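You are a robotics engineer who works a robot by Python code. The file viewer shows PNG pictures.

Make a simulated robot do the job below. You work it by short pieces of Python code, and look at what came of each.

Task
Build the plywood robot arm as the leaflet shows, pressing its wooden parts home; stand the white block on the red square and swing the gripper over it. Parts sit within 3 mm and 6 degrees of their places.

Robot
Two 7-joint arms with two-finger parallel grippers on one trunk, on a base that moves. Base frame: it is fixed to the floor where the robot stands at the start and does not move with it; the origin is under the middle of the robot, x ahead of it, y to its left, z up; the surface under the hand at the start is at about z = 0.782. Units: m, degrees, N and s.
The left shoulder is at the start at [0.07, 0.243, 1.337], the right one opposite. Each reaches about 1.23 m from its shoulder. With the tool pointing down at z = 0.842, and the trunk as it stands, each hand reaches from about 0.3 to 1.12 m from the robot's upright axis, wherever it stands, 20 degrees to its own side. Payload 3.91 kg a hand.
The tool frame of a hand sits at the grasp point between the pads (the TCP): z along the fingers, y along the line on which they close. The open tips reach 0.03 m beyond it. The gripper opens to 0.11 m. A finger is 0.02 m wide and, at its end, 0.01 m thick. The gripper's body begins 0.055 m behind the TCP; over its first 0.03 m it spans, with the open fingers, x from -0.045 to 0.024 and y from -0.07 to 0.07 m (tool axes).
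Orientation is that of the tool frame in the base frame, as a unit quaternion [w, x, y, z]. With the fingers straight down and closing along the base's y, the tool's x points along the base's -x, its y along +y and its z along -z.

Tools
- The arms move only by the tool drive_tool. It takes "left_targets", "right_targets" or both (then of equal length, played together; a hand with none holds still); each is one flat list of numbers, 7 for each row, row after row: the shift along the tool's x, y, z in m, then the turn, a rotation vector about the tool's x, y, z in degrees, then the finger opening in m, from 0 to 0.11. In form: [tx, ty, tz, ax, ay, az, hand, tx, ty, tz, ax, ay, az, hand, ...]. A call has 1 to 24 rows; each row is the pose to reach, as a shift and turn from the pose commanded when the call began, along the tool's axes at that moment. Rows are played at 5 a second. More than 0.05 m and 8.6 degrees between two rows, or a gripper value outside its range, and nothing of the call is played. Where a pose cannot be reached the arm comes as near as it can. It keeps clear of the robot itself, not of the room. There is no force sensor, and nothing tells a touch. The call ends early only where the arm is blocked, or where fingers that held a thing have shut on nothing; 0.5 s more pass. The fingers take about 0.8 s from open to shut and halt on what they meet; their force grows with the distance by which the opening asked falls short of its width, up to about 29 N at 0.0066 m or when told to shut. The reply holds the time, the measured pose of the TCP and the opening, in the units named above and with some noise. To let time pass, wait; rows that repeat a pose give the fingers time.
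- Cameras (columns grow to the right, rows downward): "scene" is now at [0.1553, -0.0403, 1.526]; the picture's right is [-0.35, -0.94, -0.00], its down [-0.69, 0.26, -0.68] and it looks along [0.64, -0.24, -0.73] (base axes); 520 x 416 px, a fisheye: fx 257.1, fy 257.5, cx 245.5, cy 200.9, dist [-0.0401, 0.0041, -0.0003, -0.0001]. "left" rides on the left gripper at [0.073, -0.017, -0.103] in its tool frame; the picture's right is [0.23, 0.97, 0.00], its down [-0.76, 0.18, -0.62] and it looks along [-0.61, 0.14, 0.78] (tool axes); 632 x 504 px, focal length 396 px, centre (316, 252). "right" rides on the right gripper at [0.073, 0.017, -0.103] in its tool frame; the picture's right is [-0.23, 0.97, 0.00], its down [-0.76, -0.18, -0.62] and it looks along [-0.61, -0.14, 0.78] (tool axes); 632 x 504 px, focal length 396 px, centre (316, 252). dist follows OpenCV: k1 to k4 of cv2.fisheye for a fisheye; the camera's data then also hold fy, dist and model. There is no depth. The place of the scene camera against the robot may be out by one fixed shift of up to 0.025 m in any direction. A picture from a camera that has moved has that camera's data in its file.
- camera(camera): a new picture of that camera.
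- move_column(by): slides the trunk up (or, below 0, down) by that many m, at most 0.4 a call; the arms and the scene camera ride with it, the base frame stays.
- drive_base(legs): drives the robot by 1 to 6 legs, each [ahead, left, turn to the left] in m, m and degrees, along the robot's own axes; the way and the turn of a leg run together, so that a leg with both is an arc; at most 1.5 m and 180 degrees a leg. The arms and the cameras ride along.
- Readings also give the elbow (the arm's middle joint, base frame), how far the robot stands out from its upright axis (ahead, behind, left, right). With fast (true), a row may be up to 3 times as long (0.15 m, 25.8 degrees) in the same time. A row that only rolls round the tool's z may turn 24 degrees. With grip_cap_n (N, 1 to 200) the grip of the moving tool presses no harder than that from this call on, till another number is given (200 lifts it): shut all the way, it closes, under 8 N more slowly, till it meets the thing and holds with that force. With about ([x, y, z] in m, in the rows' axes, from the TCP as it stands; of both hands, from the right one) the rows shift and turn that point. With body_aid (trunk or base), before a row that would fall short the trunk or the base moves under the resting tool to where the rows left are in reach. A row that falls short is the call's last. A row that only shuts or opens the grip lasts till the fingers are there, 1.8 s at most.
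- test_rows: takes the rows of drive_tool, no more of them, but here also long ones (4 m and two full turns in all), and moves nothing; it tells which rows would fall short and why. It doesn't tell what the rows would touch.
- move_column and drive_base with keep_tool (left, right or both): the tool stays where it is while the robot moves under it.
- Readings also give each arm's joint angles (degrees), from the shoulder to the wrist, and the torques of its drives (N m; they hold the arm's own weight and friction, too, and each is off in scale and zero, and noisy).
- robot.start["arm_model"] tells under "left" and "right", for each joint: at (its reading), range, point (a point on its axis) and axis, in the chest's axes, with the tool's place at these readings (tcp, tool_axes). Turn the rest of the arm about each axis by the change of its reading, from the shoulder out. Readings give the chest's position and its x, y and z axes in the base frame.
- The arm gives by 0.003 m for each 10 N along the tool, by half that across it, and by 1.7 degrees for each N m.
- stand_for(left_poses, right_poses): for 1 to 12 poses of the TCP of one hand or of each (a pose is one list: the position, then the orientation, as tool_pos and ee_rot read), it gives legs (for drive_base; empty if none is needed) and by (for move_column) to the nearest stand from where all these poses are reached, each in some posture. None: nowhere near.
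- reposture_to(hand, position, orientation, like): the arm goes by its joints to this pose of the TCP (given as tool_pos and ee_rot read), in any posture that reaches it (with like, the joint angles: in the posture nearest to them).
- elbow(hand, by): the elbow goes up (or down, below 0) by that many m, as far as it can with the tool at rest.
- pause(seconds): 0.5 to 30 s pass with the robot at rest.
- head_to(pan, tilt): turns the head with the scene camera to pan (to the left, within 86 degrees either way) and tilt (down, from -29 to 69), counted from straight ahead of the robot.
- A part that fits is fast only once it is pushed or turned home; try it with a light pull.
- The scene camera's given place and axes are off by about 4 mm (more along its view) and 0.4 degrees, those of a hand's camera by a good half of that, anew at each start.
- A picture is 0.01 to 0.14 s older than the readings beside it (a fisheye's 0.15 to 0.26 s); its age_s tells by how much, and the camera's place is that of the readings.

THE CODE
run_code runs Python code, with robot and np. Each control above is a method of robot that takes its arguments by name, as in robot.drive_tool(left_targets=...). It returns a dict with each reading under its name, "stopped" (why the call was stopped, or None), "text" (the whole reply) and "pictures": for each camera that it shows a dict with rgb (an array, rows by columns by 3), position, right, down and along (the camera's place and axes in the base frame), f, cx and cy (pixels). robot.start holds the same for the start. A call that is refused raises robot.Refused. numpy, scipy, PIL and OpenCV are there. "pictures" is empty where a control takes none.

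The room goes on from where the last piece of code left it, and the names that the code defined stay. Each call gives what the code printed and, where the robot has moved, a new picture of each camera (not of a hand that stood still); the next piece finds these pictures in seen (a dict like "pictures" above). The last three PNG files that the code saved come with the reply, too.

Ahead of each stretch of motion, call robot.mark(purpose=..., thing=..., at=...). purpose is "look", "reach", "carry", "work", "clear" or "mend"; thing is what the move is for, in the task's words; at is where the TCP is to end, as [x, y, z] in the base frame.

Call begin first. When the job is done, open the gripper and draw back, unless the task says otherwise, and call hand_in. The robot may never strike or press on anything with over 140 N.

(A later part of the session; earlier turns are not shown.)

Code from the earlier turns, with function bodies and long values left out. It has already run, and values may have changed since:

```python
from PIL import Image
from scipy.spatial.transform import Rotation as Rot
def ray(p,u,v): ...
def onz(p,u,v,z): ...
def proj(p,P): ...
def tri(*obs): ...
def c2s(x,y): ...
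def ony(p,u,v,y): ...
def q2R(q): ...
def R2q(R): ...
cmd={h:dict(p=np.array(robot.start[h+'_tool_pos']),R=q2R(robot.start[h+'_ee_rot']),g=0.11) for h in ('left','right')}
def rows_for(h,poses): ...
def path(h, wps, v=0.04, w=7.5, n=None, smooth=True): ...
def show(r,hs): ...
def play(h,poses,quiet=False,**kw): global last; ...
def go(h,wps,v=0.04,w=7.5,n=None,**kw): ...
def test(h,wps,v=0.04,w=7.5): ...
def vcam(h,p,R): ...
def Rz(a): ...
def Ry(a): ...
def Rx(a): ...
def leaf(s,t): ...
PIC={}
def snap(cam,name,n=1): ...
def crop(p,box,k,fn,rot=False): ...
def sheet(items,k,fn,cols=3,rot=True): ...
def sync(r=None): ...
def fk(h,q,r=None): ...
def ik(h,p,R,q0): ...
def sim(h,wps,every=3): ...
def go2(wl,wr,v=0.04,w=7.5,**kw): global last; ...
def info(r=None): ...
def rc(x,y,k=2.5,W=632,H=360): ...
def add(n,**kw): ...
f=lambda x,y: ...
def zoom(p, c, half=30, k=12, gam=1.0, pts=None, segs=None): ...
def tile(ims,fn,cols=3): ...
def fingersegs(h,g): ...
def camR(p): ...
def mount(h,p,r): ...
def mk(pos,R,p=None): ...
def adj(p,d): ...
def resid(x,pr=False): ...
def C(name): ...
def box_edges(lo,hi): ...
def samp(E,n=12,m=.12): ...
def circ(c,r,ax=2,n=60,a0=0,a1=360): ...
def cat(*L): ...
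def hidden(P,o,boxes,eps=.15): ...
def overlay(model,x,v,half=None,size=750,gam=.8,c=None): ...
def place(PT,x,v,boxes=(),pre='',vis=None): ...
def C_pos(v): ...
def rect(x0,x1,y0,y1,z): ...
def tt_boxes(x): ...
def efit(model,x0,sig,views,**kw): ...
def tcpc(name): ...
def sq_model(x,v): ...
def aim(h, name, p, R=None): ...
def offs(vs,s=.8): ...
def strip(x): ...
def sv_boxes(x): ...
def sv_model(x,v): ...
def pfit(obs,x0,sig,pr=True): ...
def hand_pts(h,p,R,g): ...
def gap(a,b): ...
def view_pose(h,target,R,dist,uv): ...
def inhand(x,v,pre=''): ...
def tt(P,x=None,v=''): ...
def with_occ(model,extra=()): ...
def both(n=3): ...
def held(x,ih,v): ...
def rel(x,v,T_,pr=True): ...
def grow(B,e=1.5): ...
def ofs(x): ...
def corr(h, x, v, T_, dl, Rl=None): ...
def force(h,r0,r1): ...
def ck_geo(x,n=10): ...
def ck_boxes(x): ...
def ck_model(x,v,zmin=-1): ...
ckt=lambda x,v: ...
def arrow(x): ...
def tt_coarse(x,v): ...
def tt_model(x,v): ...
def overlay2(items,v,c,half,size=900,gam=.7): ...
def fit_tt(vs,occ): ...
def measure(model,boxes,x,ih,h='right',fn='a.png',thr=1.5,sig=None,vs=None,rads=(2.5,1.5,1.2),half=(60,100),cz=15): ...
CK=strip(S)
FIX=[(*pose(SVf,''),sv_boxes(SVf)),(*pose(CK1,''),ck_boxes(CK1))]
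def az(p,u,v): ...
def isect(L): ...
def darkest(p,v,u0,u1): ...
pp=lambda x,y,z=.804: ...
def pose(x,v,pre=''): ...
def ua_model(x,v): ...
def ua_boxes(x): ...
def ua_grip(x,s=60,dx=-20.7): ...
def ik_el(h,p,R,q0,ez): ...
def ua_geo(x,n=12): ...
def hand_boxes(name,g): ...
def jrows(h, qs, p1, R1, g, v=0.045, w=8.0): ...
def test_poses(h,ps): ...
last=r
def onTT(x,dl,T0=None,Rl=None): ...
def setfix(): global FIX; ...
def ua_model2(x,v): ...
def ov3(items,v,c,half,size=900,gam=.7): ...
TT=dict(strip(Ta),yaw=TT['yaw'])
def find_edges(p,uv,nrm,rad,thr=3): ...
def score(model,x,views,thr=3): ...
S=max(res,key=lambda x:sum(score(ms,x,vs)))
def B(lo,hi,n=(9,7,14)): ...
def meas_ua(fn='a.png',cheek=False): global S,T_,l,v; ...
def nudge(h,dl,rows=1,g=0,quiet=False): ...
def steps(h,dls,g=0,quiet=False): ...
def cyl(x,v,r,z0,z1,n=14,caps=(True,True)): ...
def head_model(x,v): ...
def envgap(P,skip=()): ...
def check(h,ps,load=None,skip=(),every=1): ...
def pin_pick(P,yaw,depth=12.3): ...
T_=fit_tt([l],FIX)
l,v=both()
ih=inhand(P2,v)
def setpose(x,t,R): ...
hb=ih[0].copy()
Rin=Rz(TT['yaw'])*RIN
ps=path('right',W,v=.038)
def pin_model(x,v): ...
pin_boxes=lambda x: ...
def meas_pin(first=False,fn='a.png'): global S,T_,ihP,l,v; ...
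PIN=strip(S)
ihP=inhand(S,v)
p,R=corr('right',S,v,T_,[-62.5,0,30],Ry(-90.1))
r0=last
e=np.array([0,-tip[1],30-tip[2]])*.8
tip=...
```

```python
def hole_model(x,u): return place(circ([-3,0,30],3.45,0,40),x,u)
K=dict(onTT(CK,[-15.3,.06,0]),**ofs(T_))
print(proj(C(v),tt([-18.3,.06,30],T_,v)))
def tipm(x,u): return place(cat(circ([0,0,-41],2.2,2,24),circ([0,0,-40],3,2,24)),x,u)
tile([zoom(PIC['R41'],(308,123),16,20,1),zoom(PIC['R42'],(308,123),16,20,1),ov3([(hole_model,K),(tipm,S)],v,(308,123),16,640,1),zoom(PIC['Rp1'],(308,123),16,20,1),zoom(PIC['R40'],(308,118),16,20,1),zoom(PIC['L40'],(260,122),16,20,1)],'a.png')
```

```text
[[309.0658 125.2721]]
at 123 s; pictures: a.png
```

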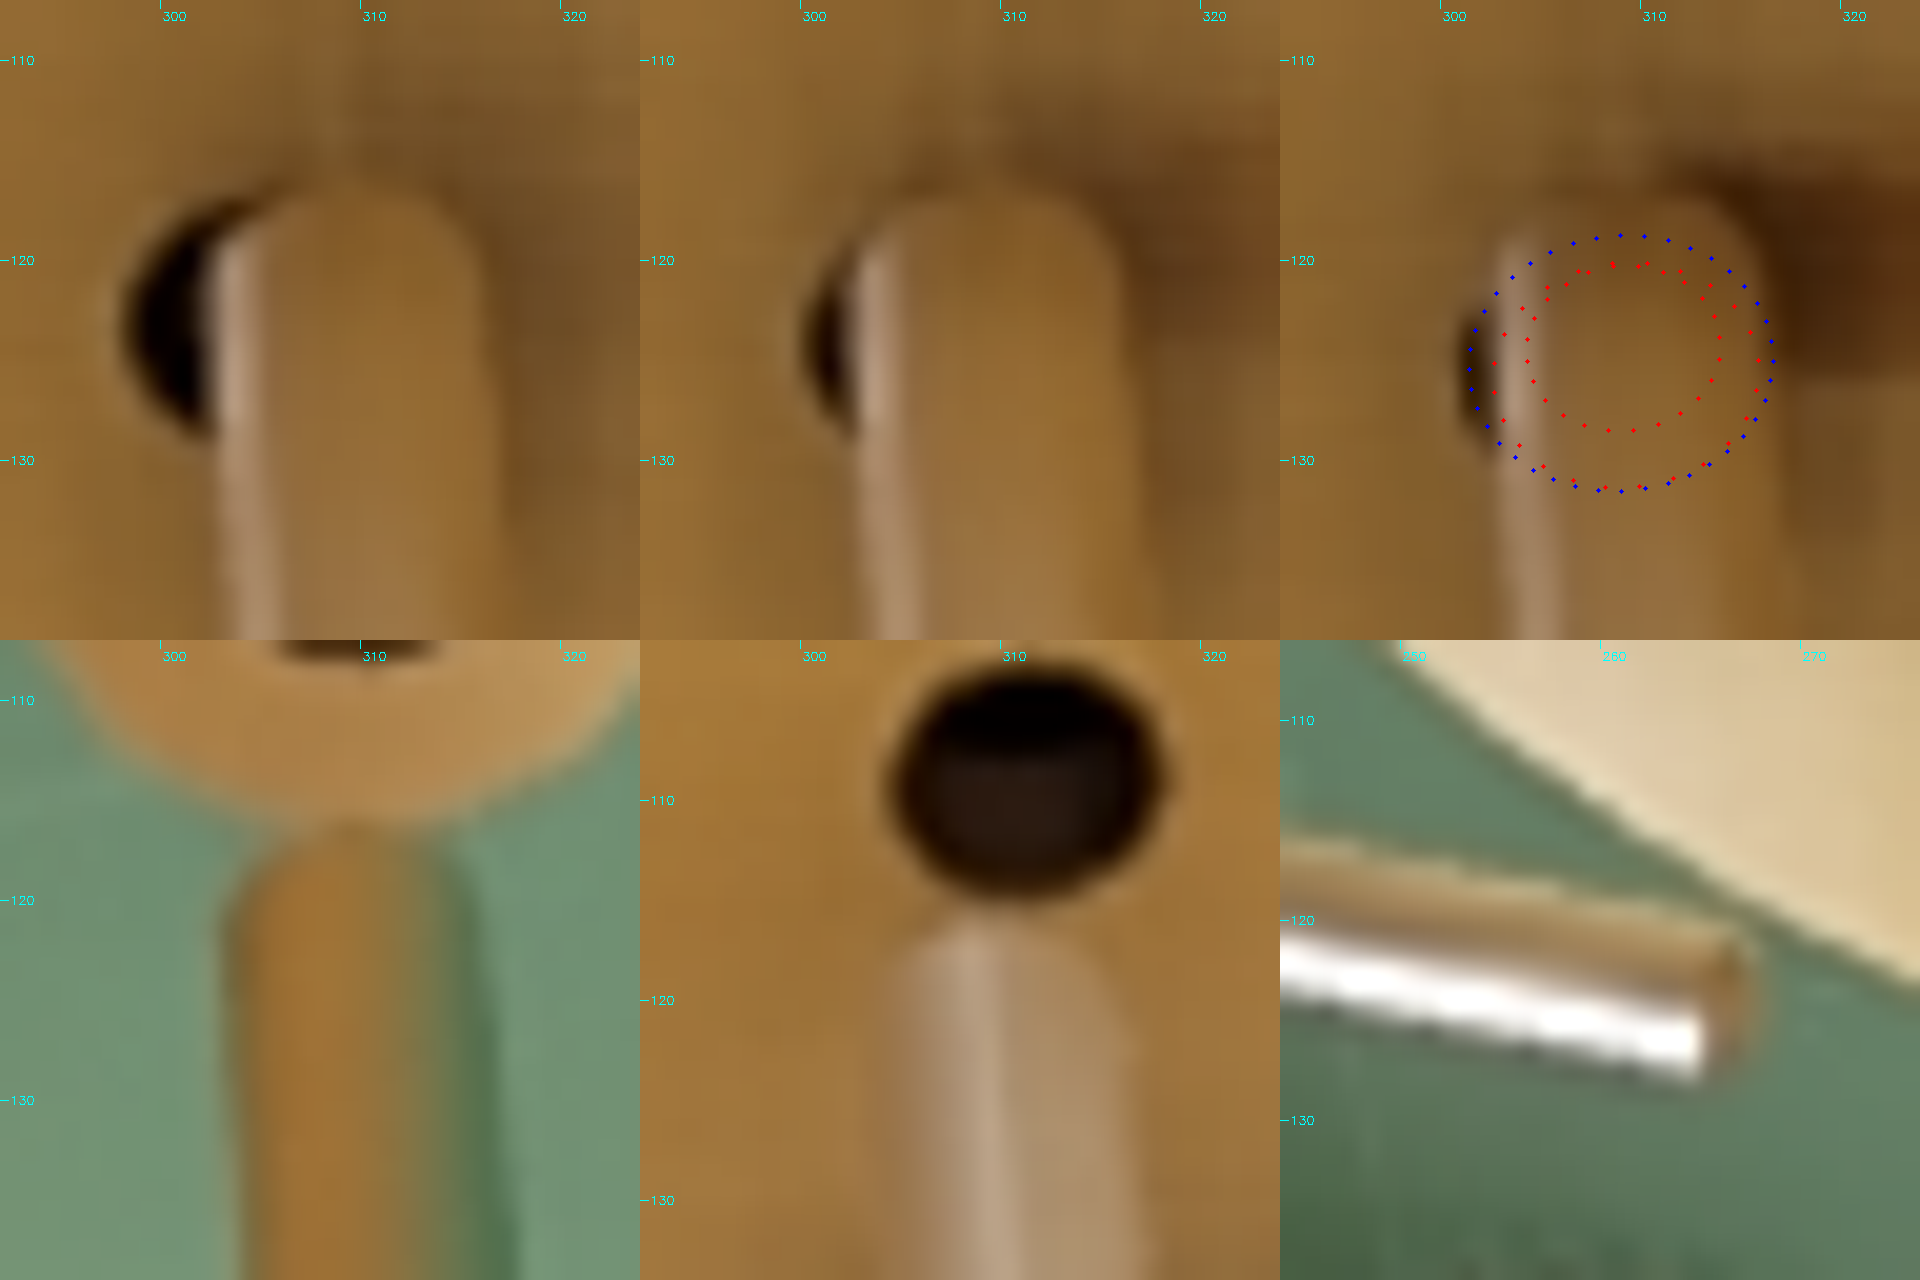

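```python
def pin_model(x,v):
    PT1,v1=cyl(x,v,x['r'],0,x['h']);PT2,v2=cyl(x,v,x['rs'],-x['Ls'],0,30,(True,False))
    t,R=pose(x,v);o=R.inv().apply(C_pos(v)*1000-t)
    P=PT2[0];s=(0-P[:,2])/(o[2]-P[:,2]);Q=P+s[:,None]*(o-P);v2=v2&~((s>0)&(o[2]>0)&(np.hypot(Q[:,0],Q[:,1])<x['r']+.7))
    return place(cat(PT1,PT2),x,v,vis=np.r_[v1,v2])
TIPUV=np.array([309.3,121.9])
def tipx(vv):
    c=C(vv)
    def f(y): t,R=pose(y,vv);return (proj(c,(t+R.apply([0,0,-y['Ls']]))/1000)[0]-TIPUV)/.15
    return f
ms=with_occ(pin_model,[(t,R,grow(Bs,1)) for t,R,Bs in FIX])
S=efit(ms,dict(S,Ls=40.8,yaw=-1),dict(x=2,y=2,z=2,yaw=2,ry=1,Ls=.3),[l,v],rads=(2.5,1.5,1.5),extra=tipx(v));print(score(ms,S,[l,v]))
PIN=strip(S);ihP=inhand(S,v)
def pinrel(S,T_,u):
    t,R=pose(S,u);t0,R0_=pose(T_,u);return R0_.inv().apply(t+R.apply([0,0,-S['Ls']])-t0),R0_.inv().apply(t-t0)
tip,hd=pinrel(S,T_,v);print(tip,hd)
def corr_pin(S,v,T_,tipl):
    t,R=pose(S,v);t0,R0_=pose(T_,v);a,Ra=tcpc(v);z0=R.apply([0,0,-1]);z1=R0_.apply([1,0,0]);dR=Rot.from_rotvec(np.cross(z0,z1))
    new=t0+R0_.apply(np.array(tipl,float))+dR.apply(a*1000-(t+z0*S['Ls']))
    return cmd['right']['p']+new/1000-a,dR*cmd['right']['R']
```

```text
x=634.20(0.17) y=-20.32(0.20) z=862.80(0.10) yaw=-0.61(0.28) ry=-0.28(0.16) Ls=40.89(0.27)
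{'L43': (111, 0.41), 'R43': (91, 0.26)}
[0.73, 0.88]
[-18.4084  -1.7496  29.4752] [-59.2889  -1.0831  29.2767]
at 123 s; pictures: none, as the robot has not moved
```

```python
def meas_pin(fn='a.png',tgt=None,hole=[-18.3,.06,30],sig={}):
    global S,T_,v,l
    vs=both(4);l,v=vs;S0_=held(PIN,ihP,v);occ=[(*pose(S0_,''),grow(pin_boxes(S0_)))]
    T_=fit_tt([l],occ+FIX);TT['yaw']=T_['yaw'];setfix()
    mk_=with_occ(lambda x,u:ck_model(x,u,17),occ);K=dict(onTT(CK,[-15.3,.06,0]),**ofs(T_),**{'ox'+v:-2,'oz'+v:-1})
    K=efit(mk_,K,{'ox'+v:2,'oy'+v:3,'oz'+v:2},[v],rads=(8,5,3,1.5),thr=1.5,pr=False);T_.update(ofs(K))
    for k in 'xyz': S0_[k]-=T_['o'+k+v]
    ms=with_occ(pin_model,[(t,R,grow(Bs,1)) for t,R,Bs in FIX])
    S=efit(ms,dict(S0_,**ofs(T_)),dict(x=2,y=2,z=2,yaw=.5,ry=.5),vs,rads=(4,2.5,1.5,1.5),extra=tipx(v),pr=False)
    tip,hd=pinrel(S,T_,v);print('tip',tip.round(2),'head base',hd.round(2),score(ms,S,vs),'hole px',proj(C(v),tt(hole,T_,v))[0].round(1))
    t,R=pose(S,l)
    tile([ov3([(ms,S),(mk_,K)],l,proj(C(l),(t+R.apply([0,0,-20]))/1000)[0],50,700),ov3([(ms,S),(mk_,K)],v,(305,130),110,700),ov3([(hole_model,K)],v,proj(C(v),tt(hole,T_,v))[0],18,500,1)],fn);return tip,hd
p,R=corr_pin(S,v,T_,[-18.4-5.2,.15,30.0])
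r=play('right',[(p,R,0),(p,R,0)]);force('right',r0,r)
tip,hd=meas_pin()
```

```text
right t 124.2 pos [ 0.6027 -0.031   0.8638] err mm [ 0.5 -0.9  0.3] rot err [-0.05 -0.1  -0.06] grip 0.0144 stop None
dtorque [-0.8  -0.91  1.37 -0.08  0.   -0.07  0.09] push N [0.4 0.1 0.5]
views L44 R44 tcp by camera [0.7072 0.1349 0.9911] [ 0.6001 -0.0308  0.8639]
yaw=0.31(0.15) oxL44=-1.44(0.09) oyL44=-0.72(0.32) ozL44=-0.10(0.25)
{'L44': (254, 0.28)}
tip [-19.27  -0.12  30.82] head base [-60.15  -0.12  30.59] [0.68, 0.88] hole px [311.  120.5]
at 124 s; pictures: scene
```

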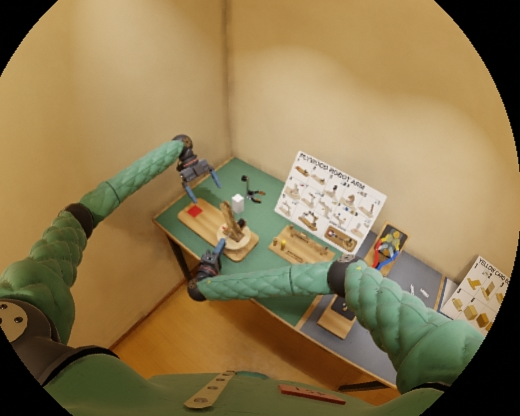

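View /workdir/runs/start0/a.png

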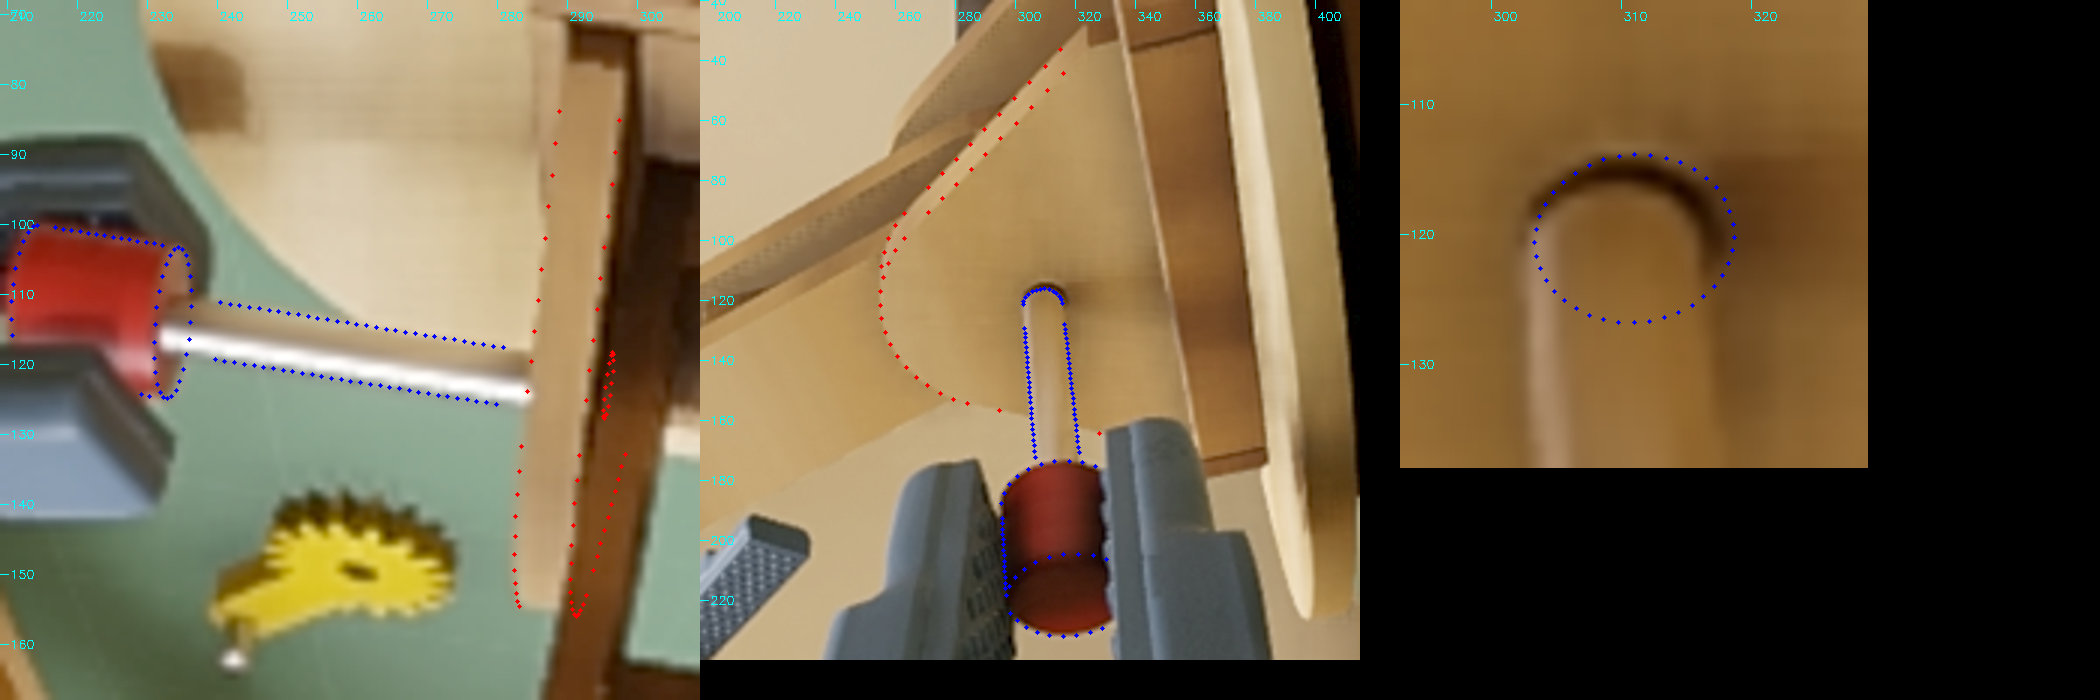

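```python
_tile=tile
def tile(ims,fn,cols=3):
    if len(ims)<=cols:
        h=max(i.shape[0] for i in ims);W=np.concatenate([np.pad(i,((0,h-i.shape[0]),(0,4),(0,0))) for i in ims],1);im=Image.fromarray(W)
        if im.width>1990: im=im.resize((1990,int(h*1990/im.width)),Image.LANCZOS)
        im.save(fn)
    else: _tile(ims,fn,cols)
r=steps('right',[[.7,0,-.25],[2.5,0,-.25],[5,0,-.25]]);force('right',r0,r)
tip,hd=meas_pin()
```

```text
right t 125.2 pos [ 0.606  -0.0309  0.8633] err mm [-1.2 -0.9  0. ] rot err [-0.12 -0.05  0.22] grip 0.0144 stop None
dtorque [-0.09  0.09  0.11 -1.19  0.23 -0.58 -0.03] push N [ 1.2 -2.7  0.4]
views L45 R45 tcp by camera [0.7072 0.1352 0.9908] [ 0.6043 -0.0303  0.8628]
yaw=0.34(0.15) oxL45=-1.40(0.09) oyL45=-0.72(0.34) ozL45=-0.17(0.28)
{'L45': (245, 0.29)}
tip [-15.16   0.2   30.34] head base [-56.05   0.01  30.16] [0.65, 0.87] hole px [310.3 126. ]
at 125 s; pictures: scene, right, a.png
```

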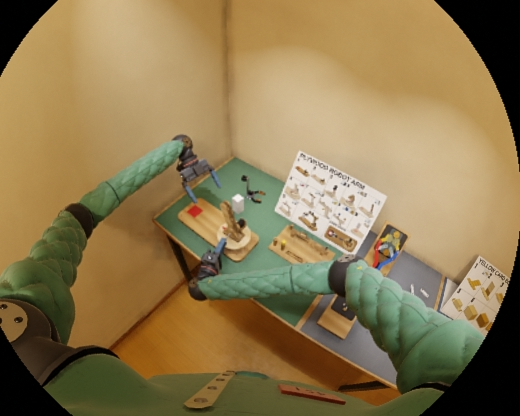

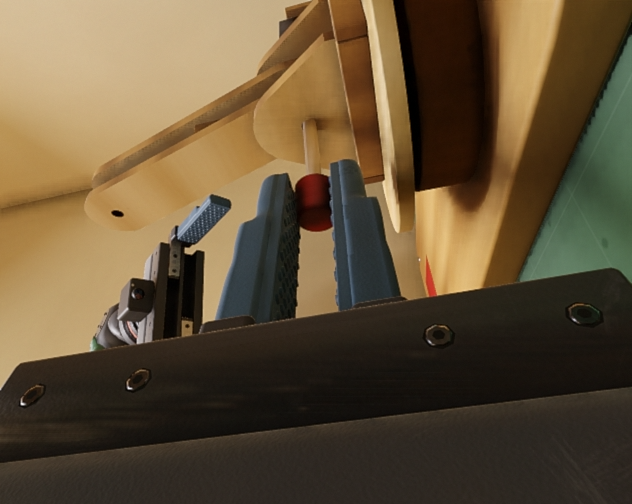

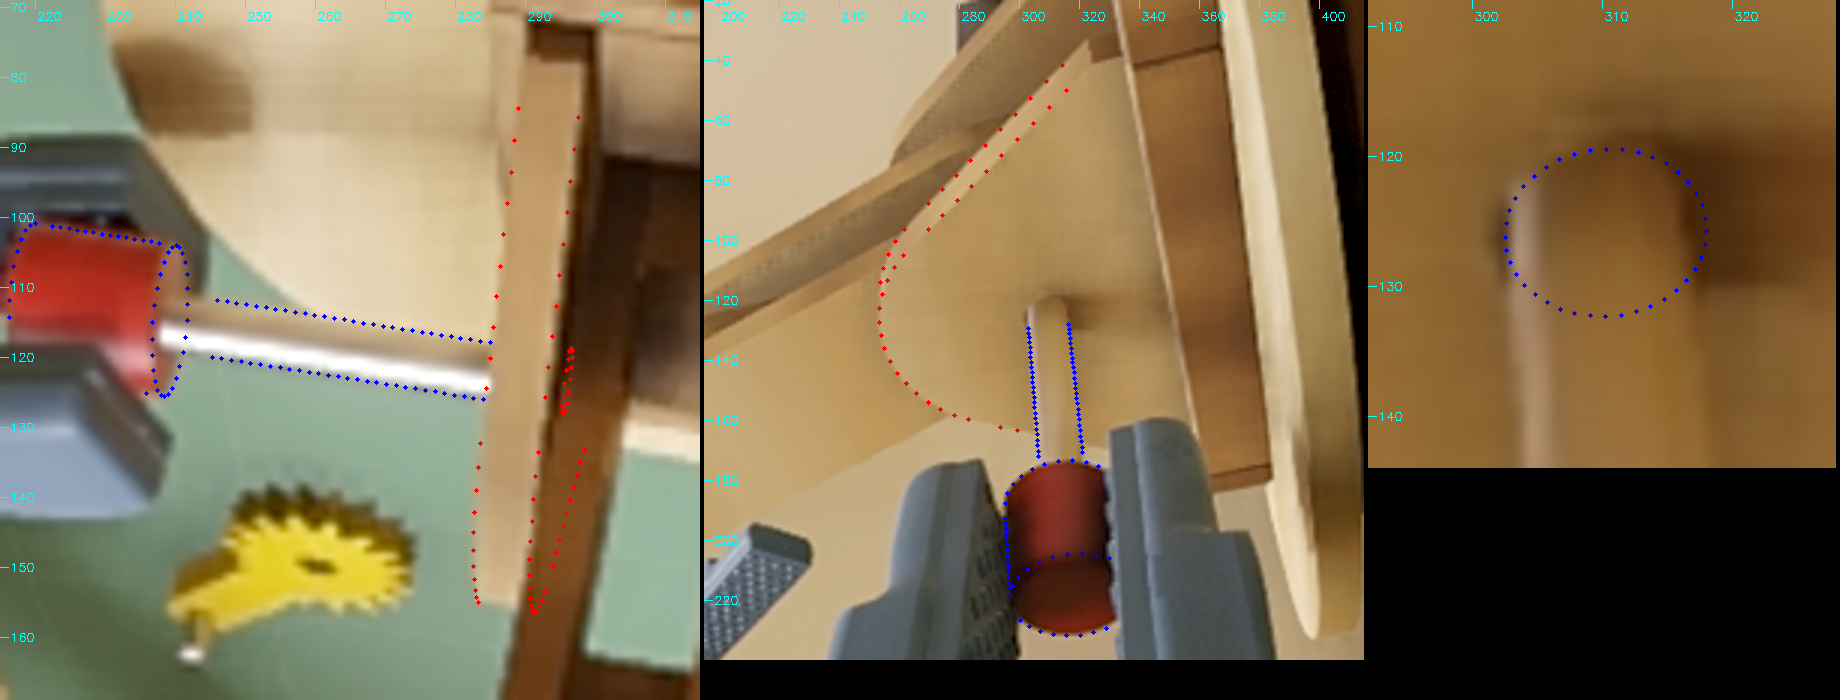

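```python
def push_to(xt,zt=30.2,yt=0.):
    global tip,hd
    e=np.array([0,yt-hd[1],zt-hd[2]])*.7;D=xt-tip[0];n=int(np.ceil(D/3.5))
    r=steps('right',[e+[D*(i+1)/n,0,0] for i in range(n)]);F=force('right',r0,r);tip,hd=meas_pin();return tip[0]>xt-2.2 and F[0]<7
ok=push_to(-7.5) and push_to(9.5) and push_to(16)
print(ok)
```

```text
right t 126.2 pos [ 0.6119 -0.0306  0.8648] err mm [-2.9 -0.6  1.5] rot err [-0.02  0.08 -0.01] grip 0.0144 stop None
dtorque [ 2.63  2.31  1.93 -3.07  0.3  -0.24  0.1 ] push N [ 6.   0.4 -0.5]
views L46 R46 tcp by camera [0.707 0.135 0.991] [ 0.6101 -0.0302  0.8629]
yaw=0.67(0.15) oxL46=-1.31(0.09) oyL46=-0.58(0.34) ozL46=-0.08(0.27)
{'L46': (252, 0.26)}
tip [-9.69 -0.11 30.86] head base [-50.58  -0.01  30.62] [0.65, 0.83] hole px [312.3 134.3]
right t 127.8 pos [ 0.6332 -0.0303  0.8638] err mm [-0.8 -0.5  0.8] rot err [-0.07 -0.39 -0.12] grip 0.0144 stop None
dtorque [ 0.05  1.75  0.12 -2.31  0.92  0.27  0.1 ] push N [ 3.8  0.6 -4.5]
views L47 R47 tcp by camera [0.7073 0.135  0.991 ] [ 0.6335 -0.0297  0.8628]
yaw=0.67(0.14) oxL47=-1.32(0.08) oyL47=-0.46(0.32) ozL47=0.03(0.25)
{'L47': (252, 0.24)}
tip [13.88  1.76 31.53] head base [-27.     1.91  31.2 ] [0.64, 0.74] hole px [316.  168.6]
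right t 128.3 pos [ 0.6344 -0.0304  0.8634] err mm [-1.8  0.7  1.1] rot err [ 0.1  -0.31 -0.08] grip 0.0144 stop None
dtorque [ 0.34  2.28 -0.21 -2.38  1.    0.22 -0.04] push N [ 3.9  0.2 -4.7]
views L48 R48 tcp by camera [0.7071 0.135  0.9911] [ 0.633 -0.03   0.862]
yaw=0.68(0.14) oxL48=-1.34(0.08) oyL48=-0.61(0.33) ozL48=0.05(0.27)
{'L48': (242, 0.24)}
tip [15.34  1.16 30.49] head base [-25.55   1.35  30.18] [0.61, 0.73] hole px [314.  172.7]
True
at 128 s; pictures: scene, right, a.png
```

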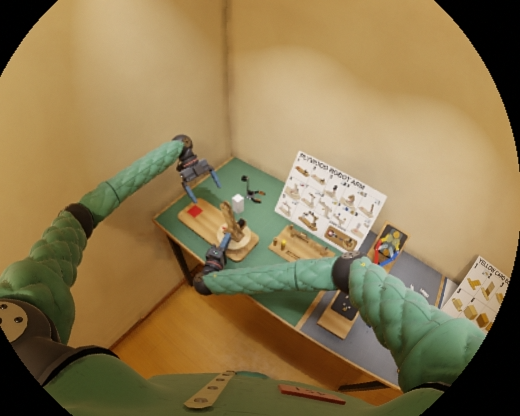

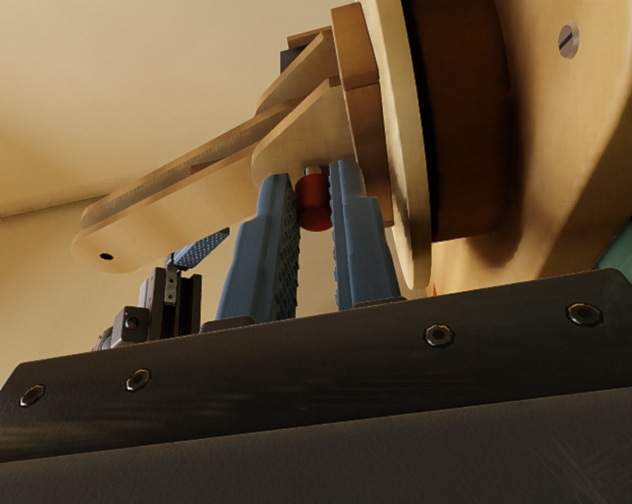

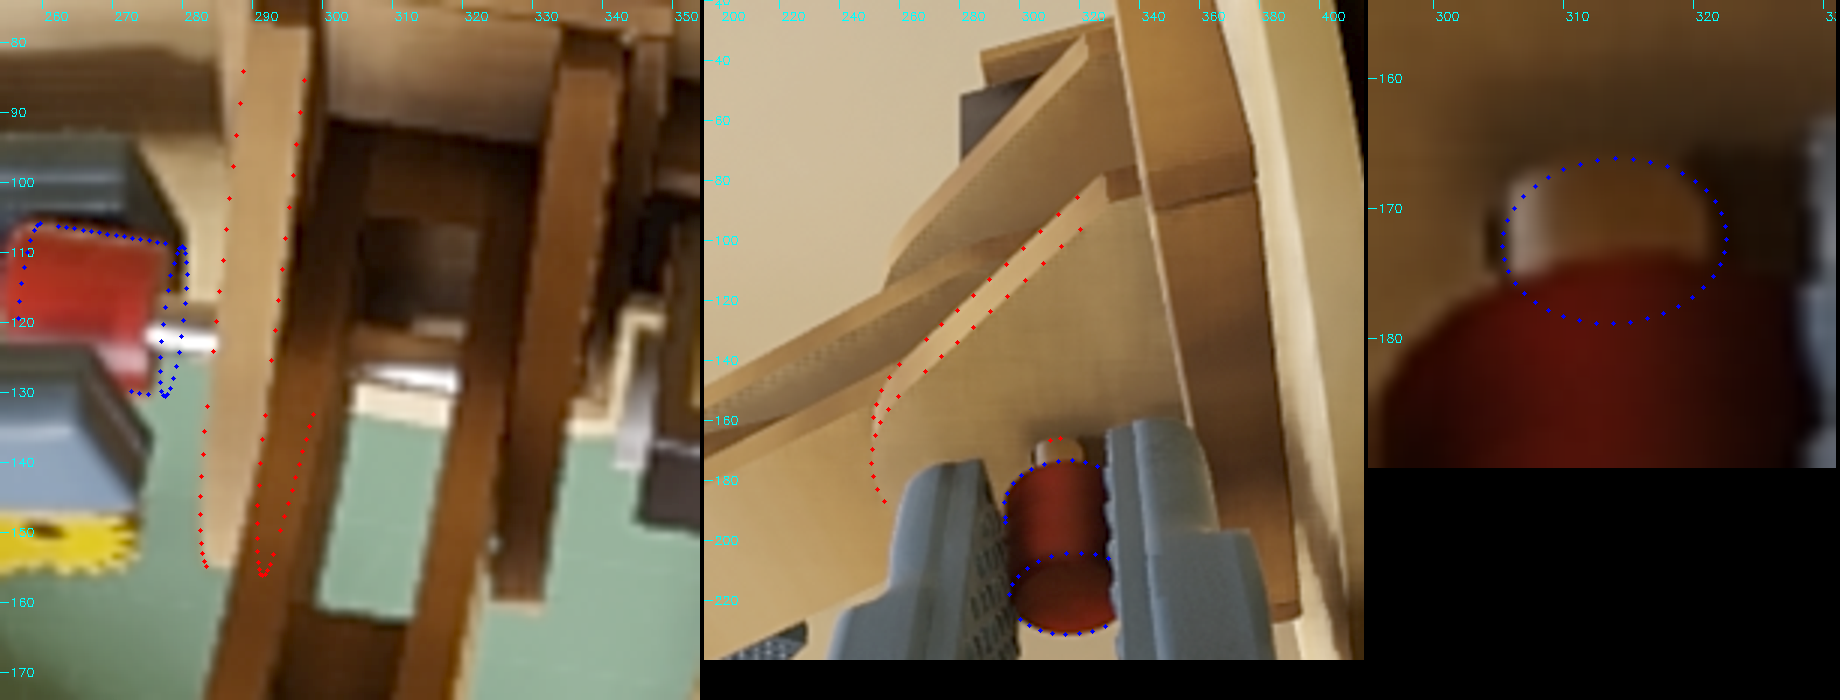

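```python
c=cmd['right'];axw=Rz(TT['yaw']).apply([1,0,0]);hp=c['p']+c['R'].apply(ihP[0]/1000)+[0,.0007,.0007];ps=[]
for i,f_ in enumerate(np.r_[.06,np.linspace(.17,.94,8),1]):
    Rr=Rot.from_rotvec(-np.radians(72)*f_*axw)*c['R'];ps.append((hp+axw*.004*f_-Rr.apply(ihP[0]/1000),Rr,0))
r=play('right',ps);info()
def tipx(vv): return None
tip,hd=meas_pin()
```

```text
right t 130.7 pos [ 0.6397 -0.0232  0.8739] err mm [-0.4 -0.5 -0.1] rot err [ 0.01 -0.1   0.11] grip 0.0144 stop None
left [49.3, 38.2, -55.6, 69.0, 97.5, -94.0, -104.1] elbow [0.2249, 0.166, 1.2129]
right [57.8, -3.4, -116.8, 75.7, -2.2, -104.2, -35.3] elbow [0.6595, -0.4318, 1.1876]
views L49 R49 tcp by camera [0.7074 0.1351 0.9909] [ 0.6388 -0.0239  0.8733]
yaw=0.81(0.14) oxL49=-1.27(0.08) oyL49=-0.62(0.31) ozL49=-0.10(0.24)
{'L49': (259, 0.23)}
tip [19.09  0.01 31.42] head base [-21.8    0.1   31.06] [0.71, 0.64] hole px [314.9 183.5]
at 131 s; pictures: scene, right, a.png
```

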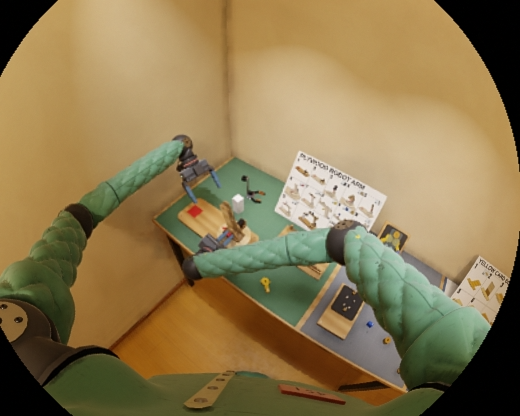

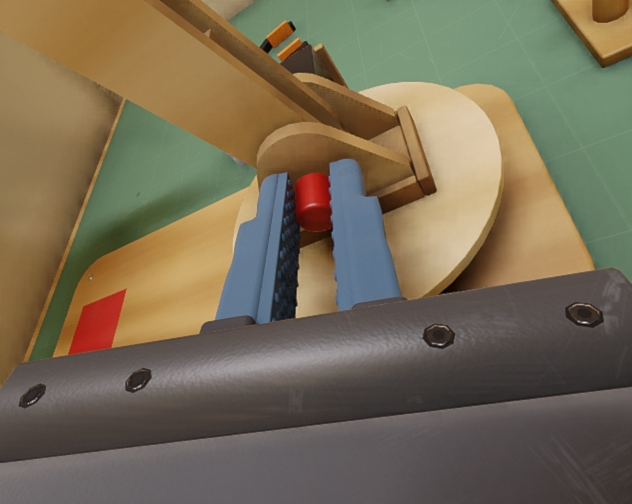

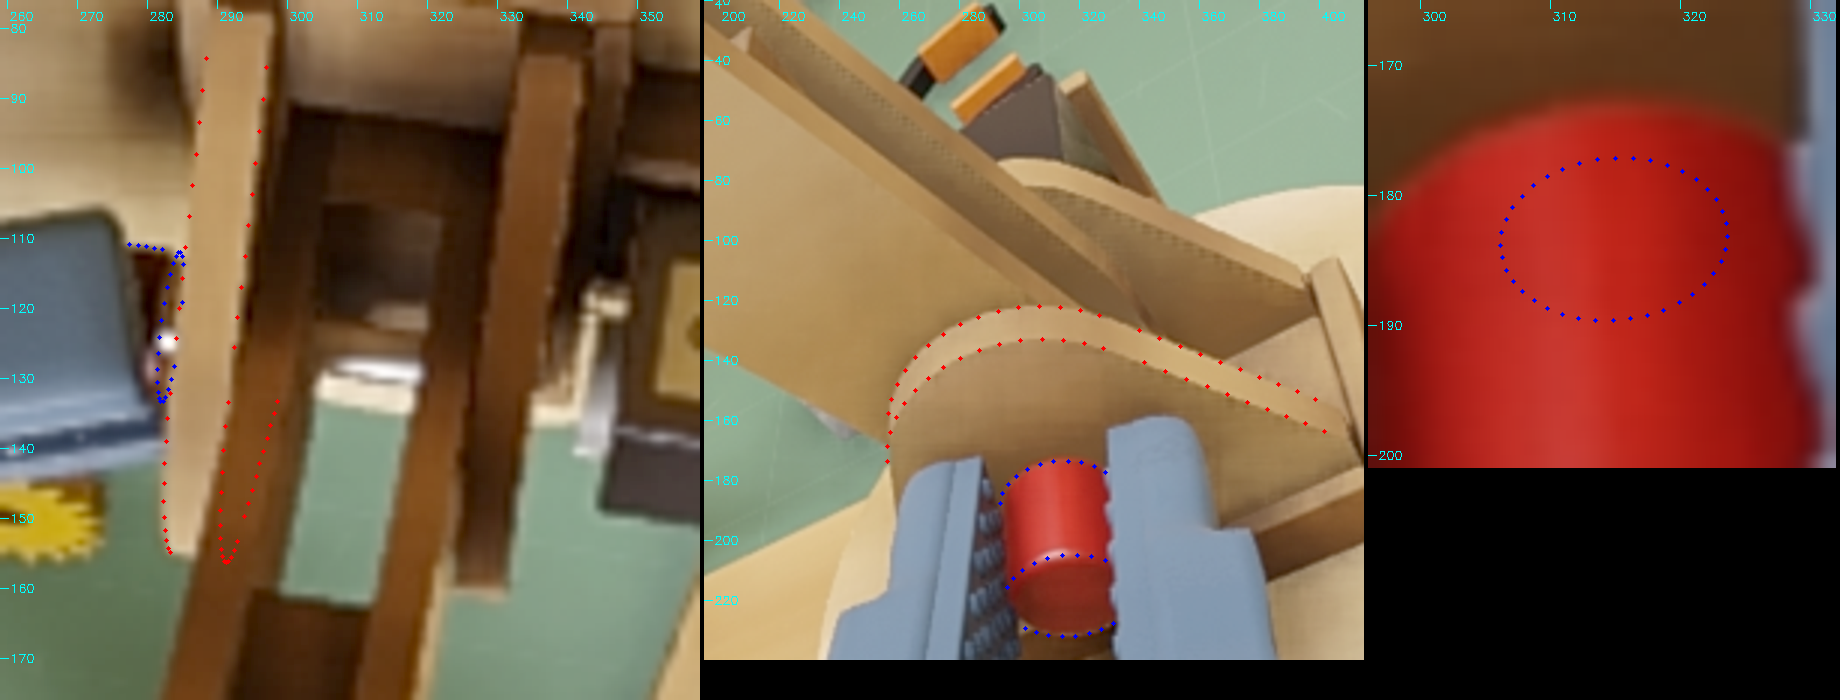

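```python
r0=last
r=steps('right',[[3,0,-.3],[6,0,-.3],[8.5,0,-.3]]);force('right',r0,r)
tip,hd=meas_pin()
```

```text
right t 131.4 pos [ 0.6432 -0.0237  0.874 ] err mm [-5.4 -1.1  0.3] rot err [-0.01  0.09 -0.02] grip 0.0144 stop None
dtorque [ 6.22  4.83  3.39 -5.15 -0.99  0.17 -0.12] push N [10.7  5.2  0.9]
views L50 R50 tcp by camera [0.7069 0.135  0.9912] [ 0.6418 -0.0222  0.8737]
yaw=0.85(0.15) oxL50=-1.38(0.08) oyL50=-0.67(0.32) ozL50=-0.10(0.25)
{'L50': (249, 0.26)}
tip [22.41 -0.09 31.05] head base [-18.47   0.02  30.79] [0.83, 0.5] hole px [315.8 188.7]
at 131 s; pictures: scene, right, a.png
```

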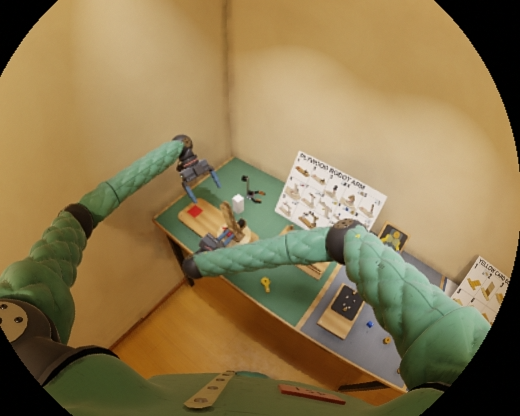

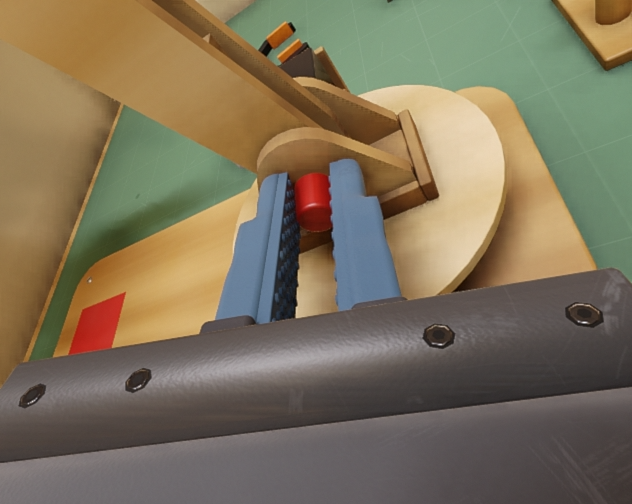

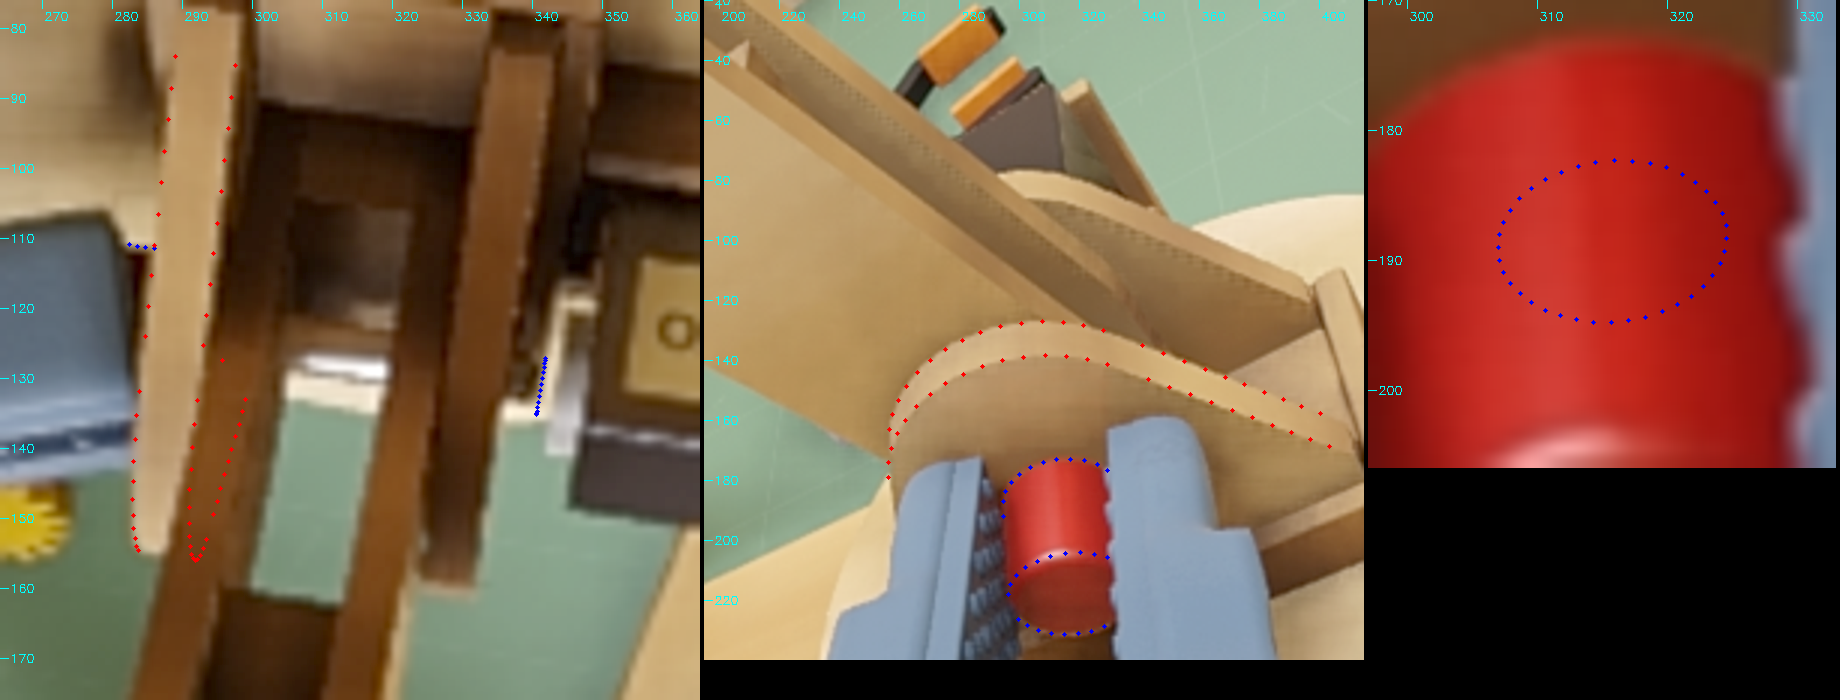

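```python
a=zoom(PIC['R3'],(325,200),140,7,.7)[60*7:195*7];b=zoom(PIC['R3'],(325,200),140,7,.7)[:30]
Image.fromarray(np.concatenate([b,a])).save('a.png')
tile([zoom(PIC['L8'],(260,225),56,9,.7),zoom(PIC['R45'],(170,170),95,5,.7)],'b.png')
```

```text
at 131 s; pictures: a.png, b.png
```

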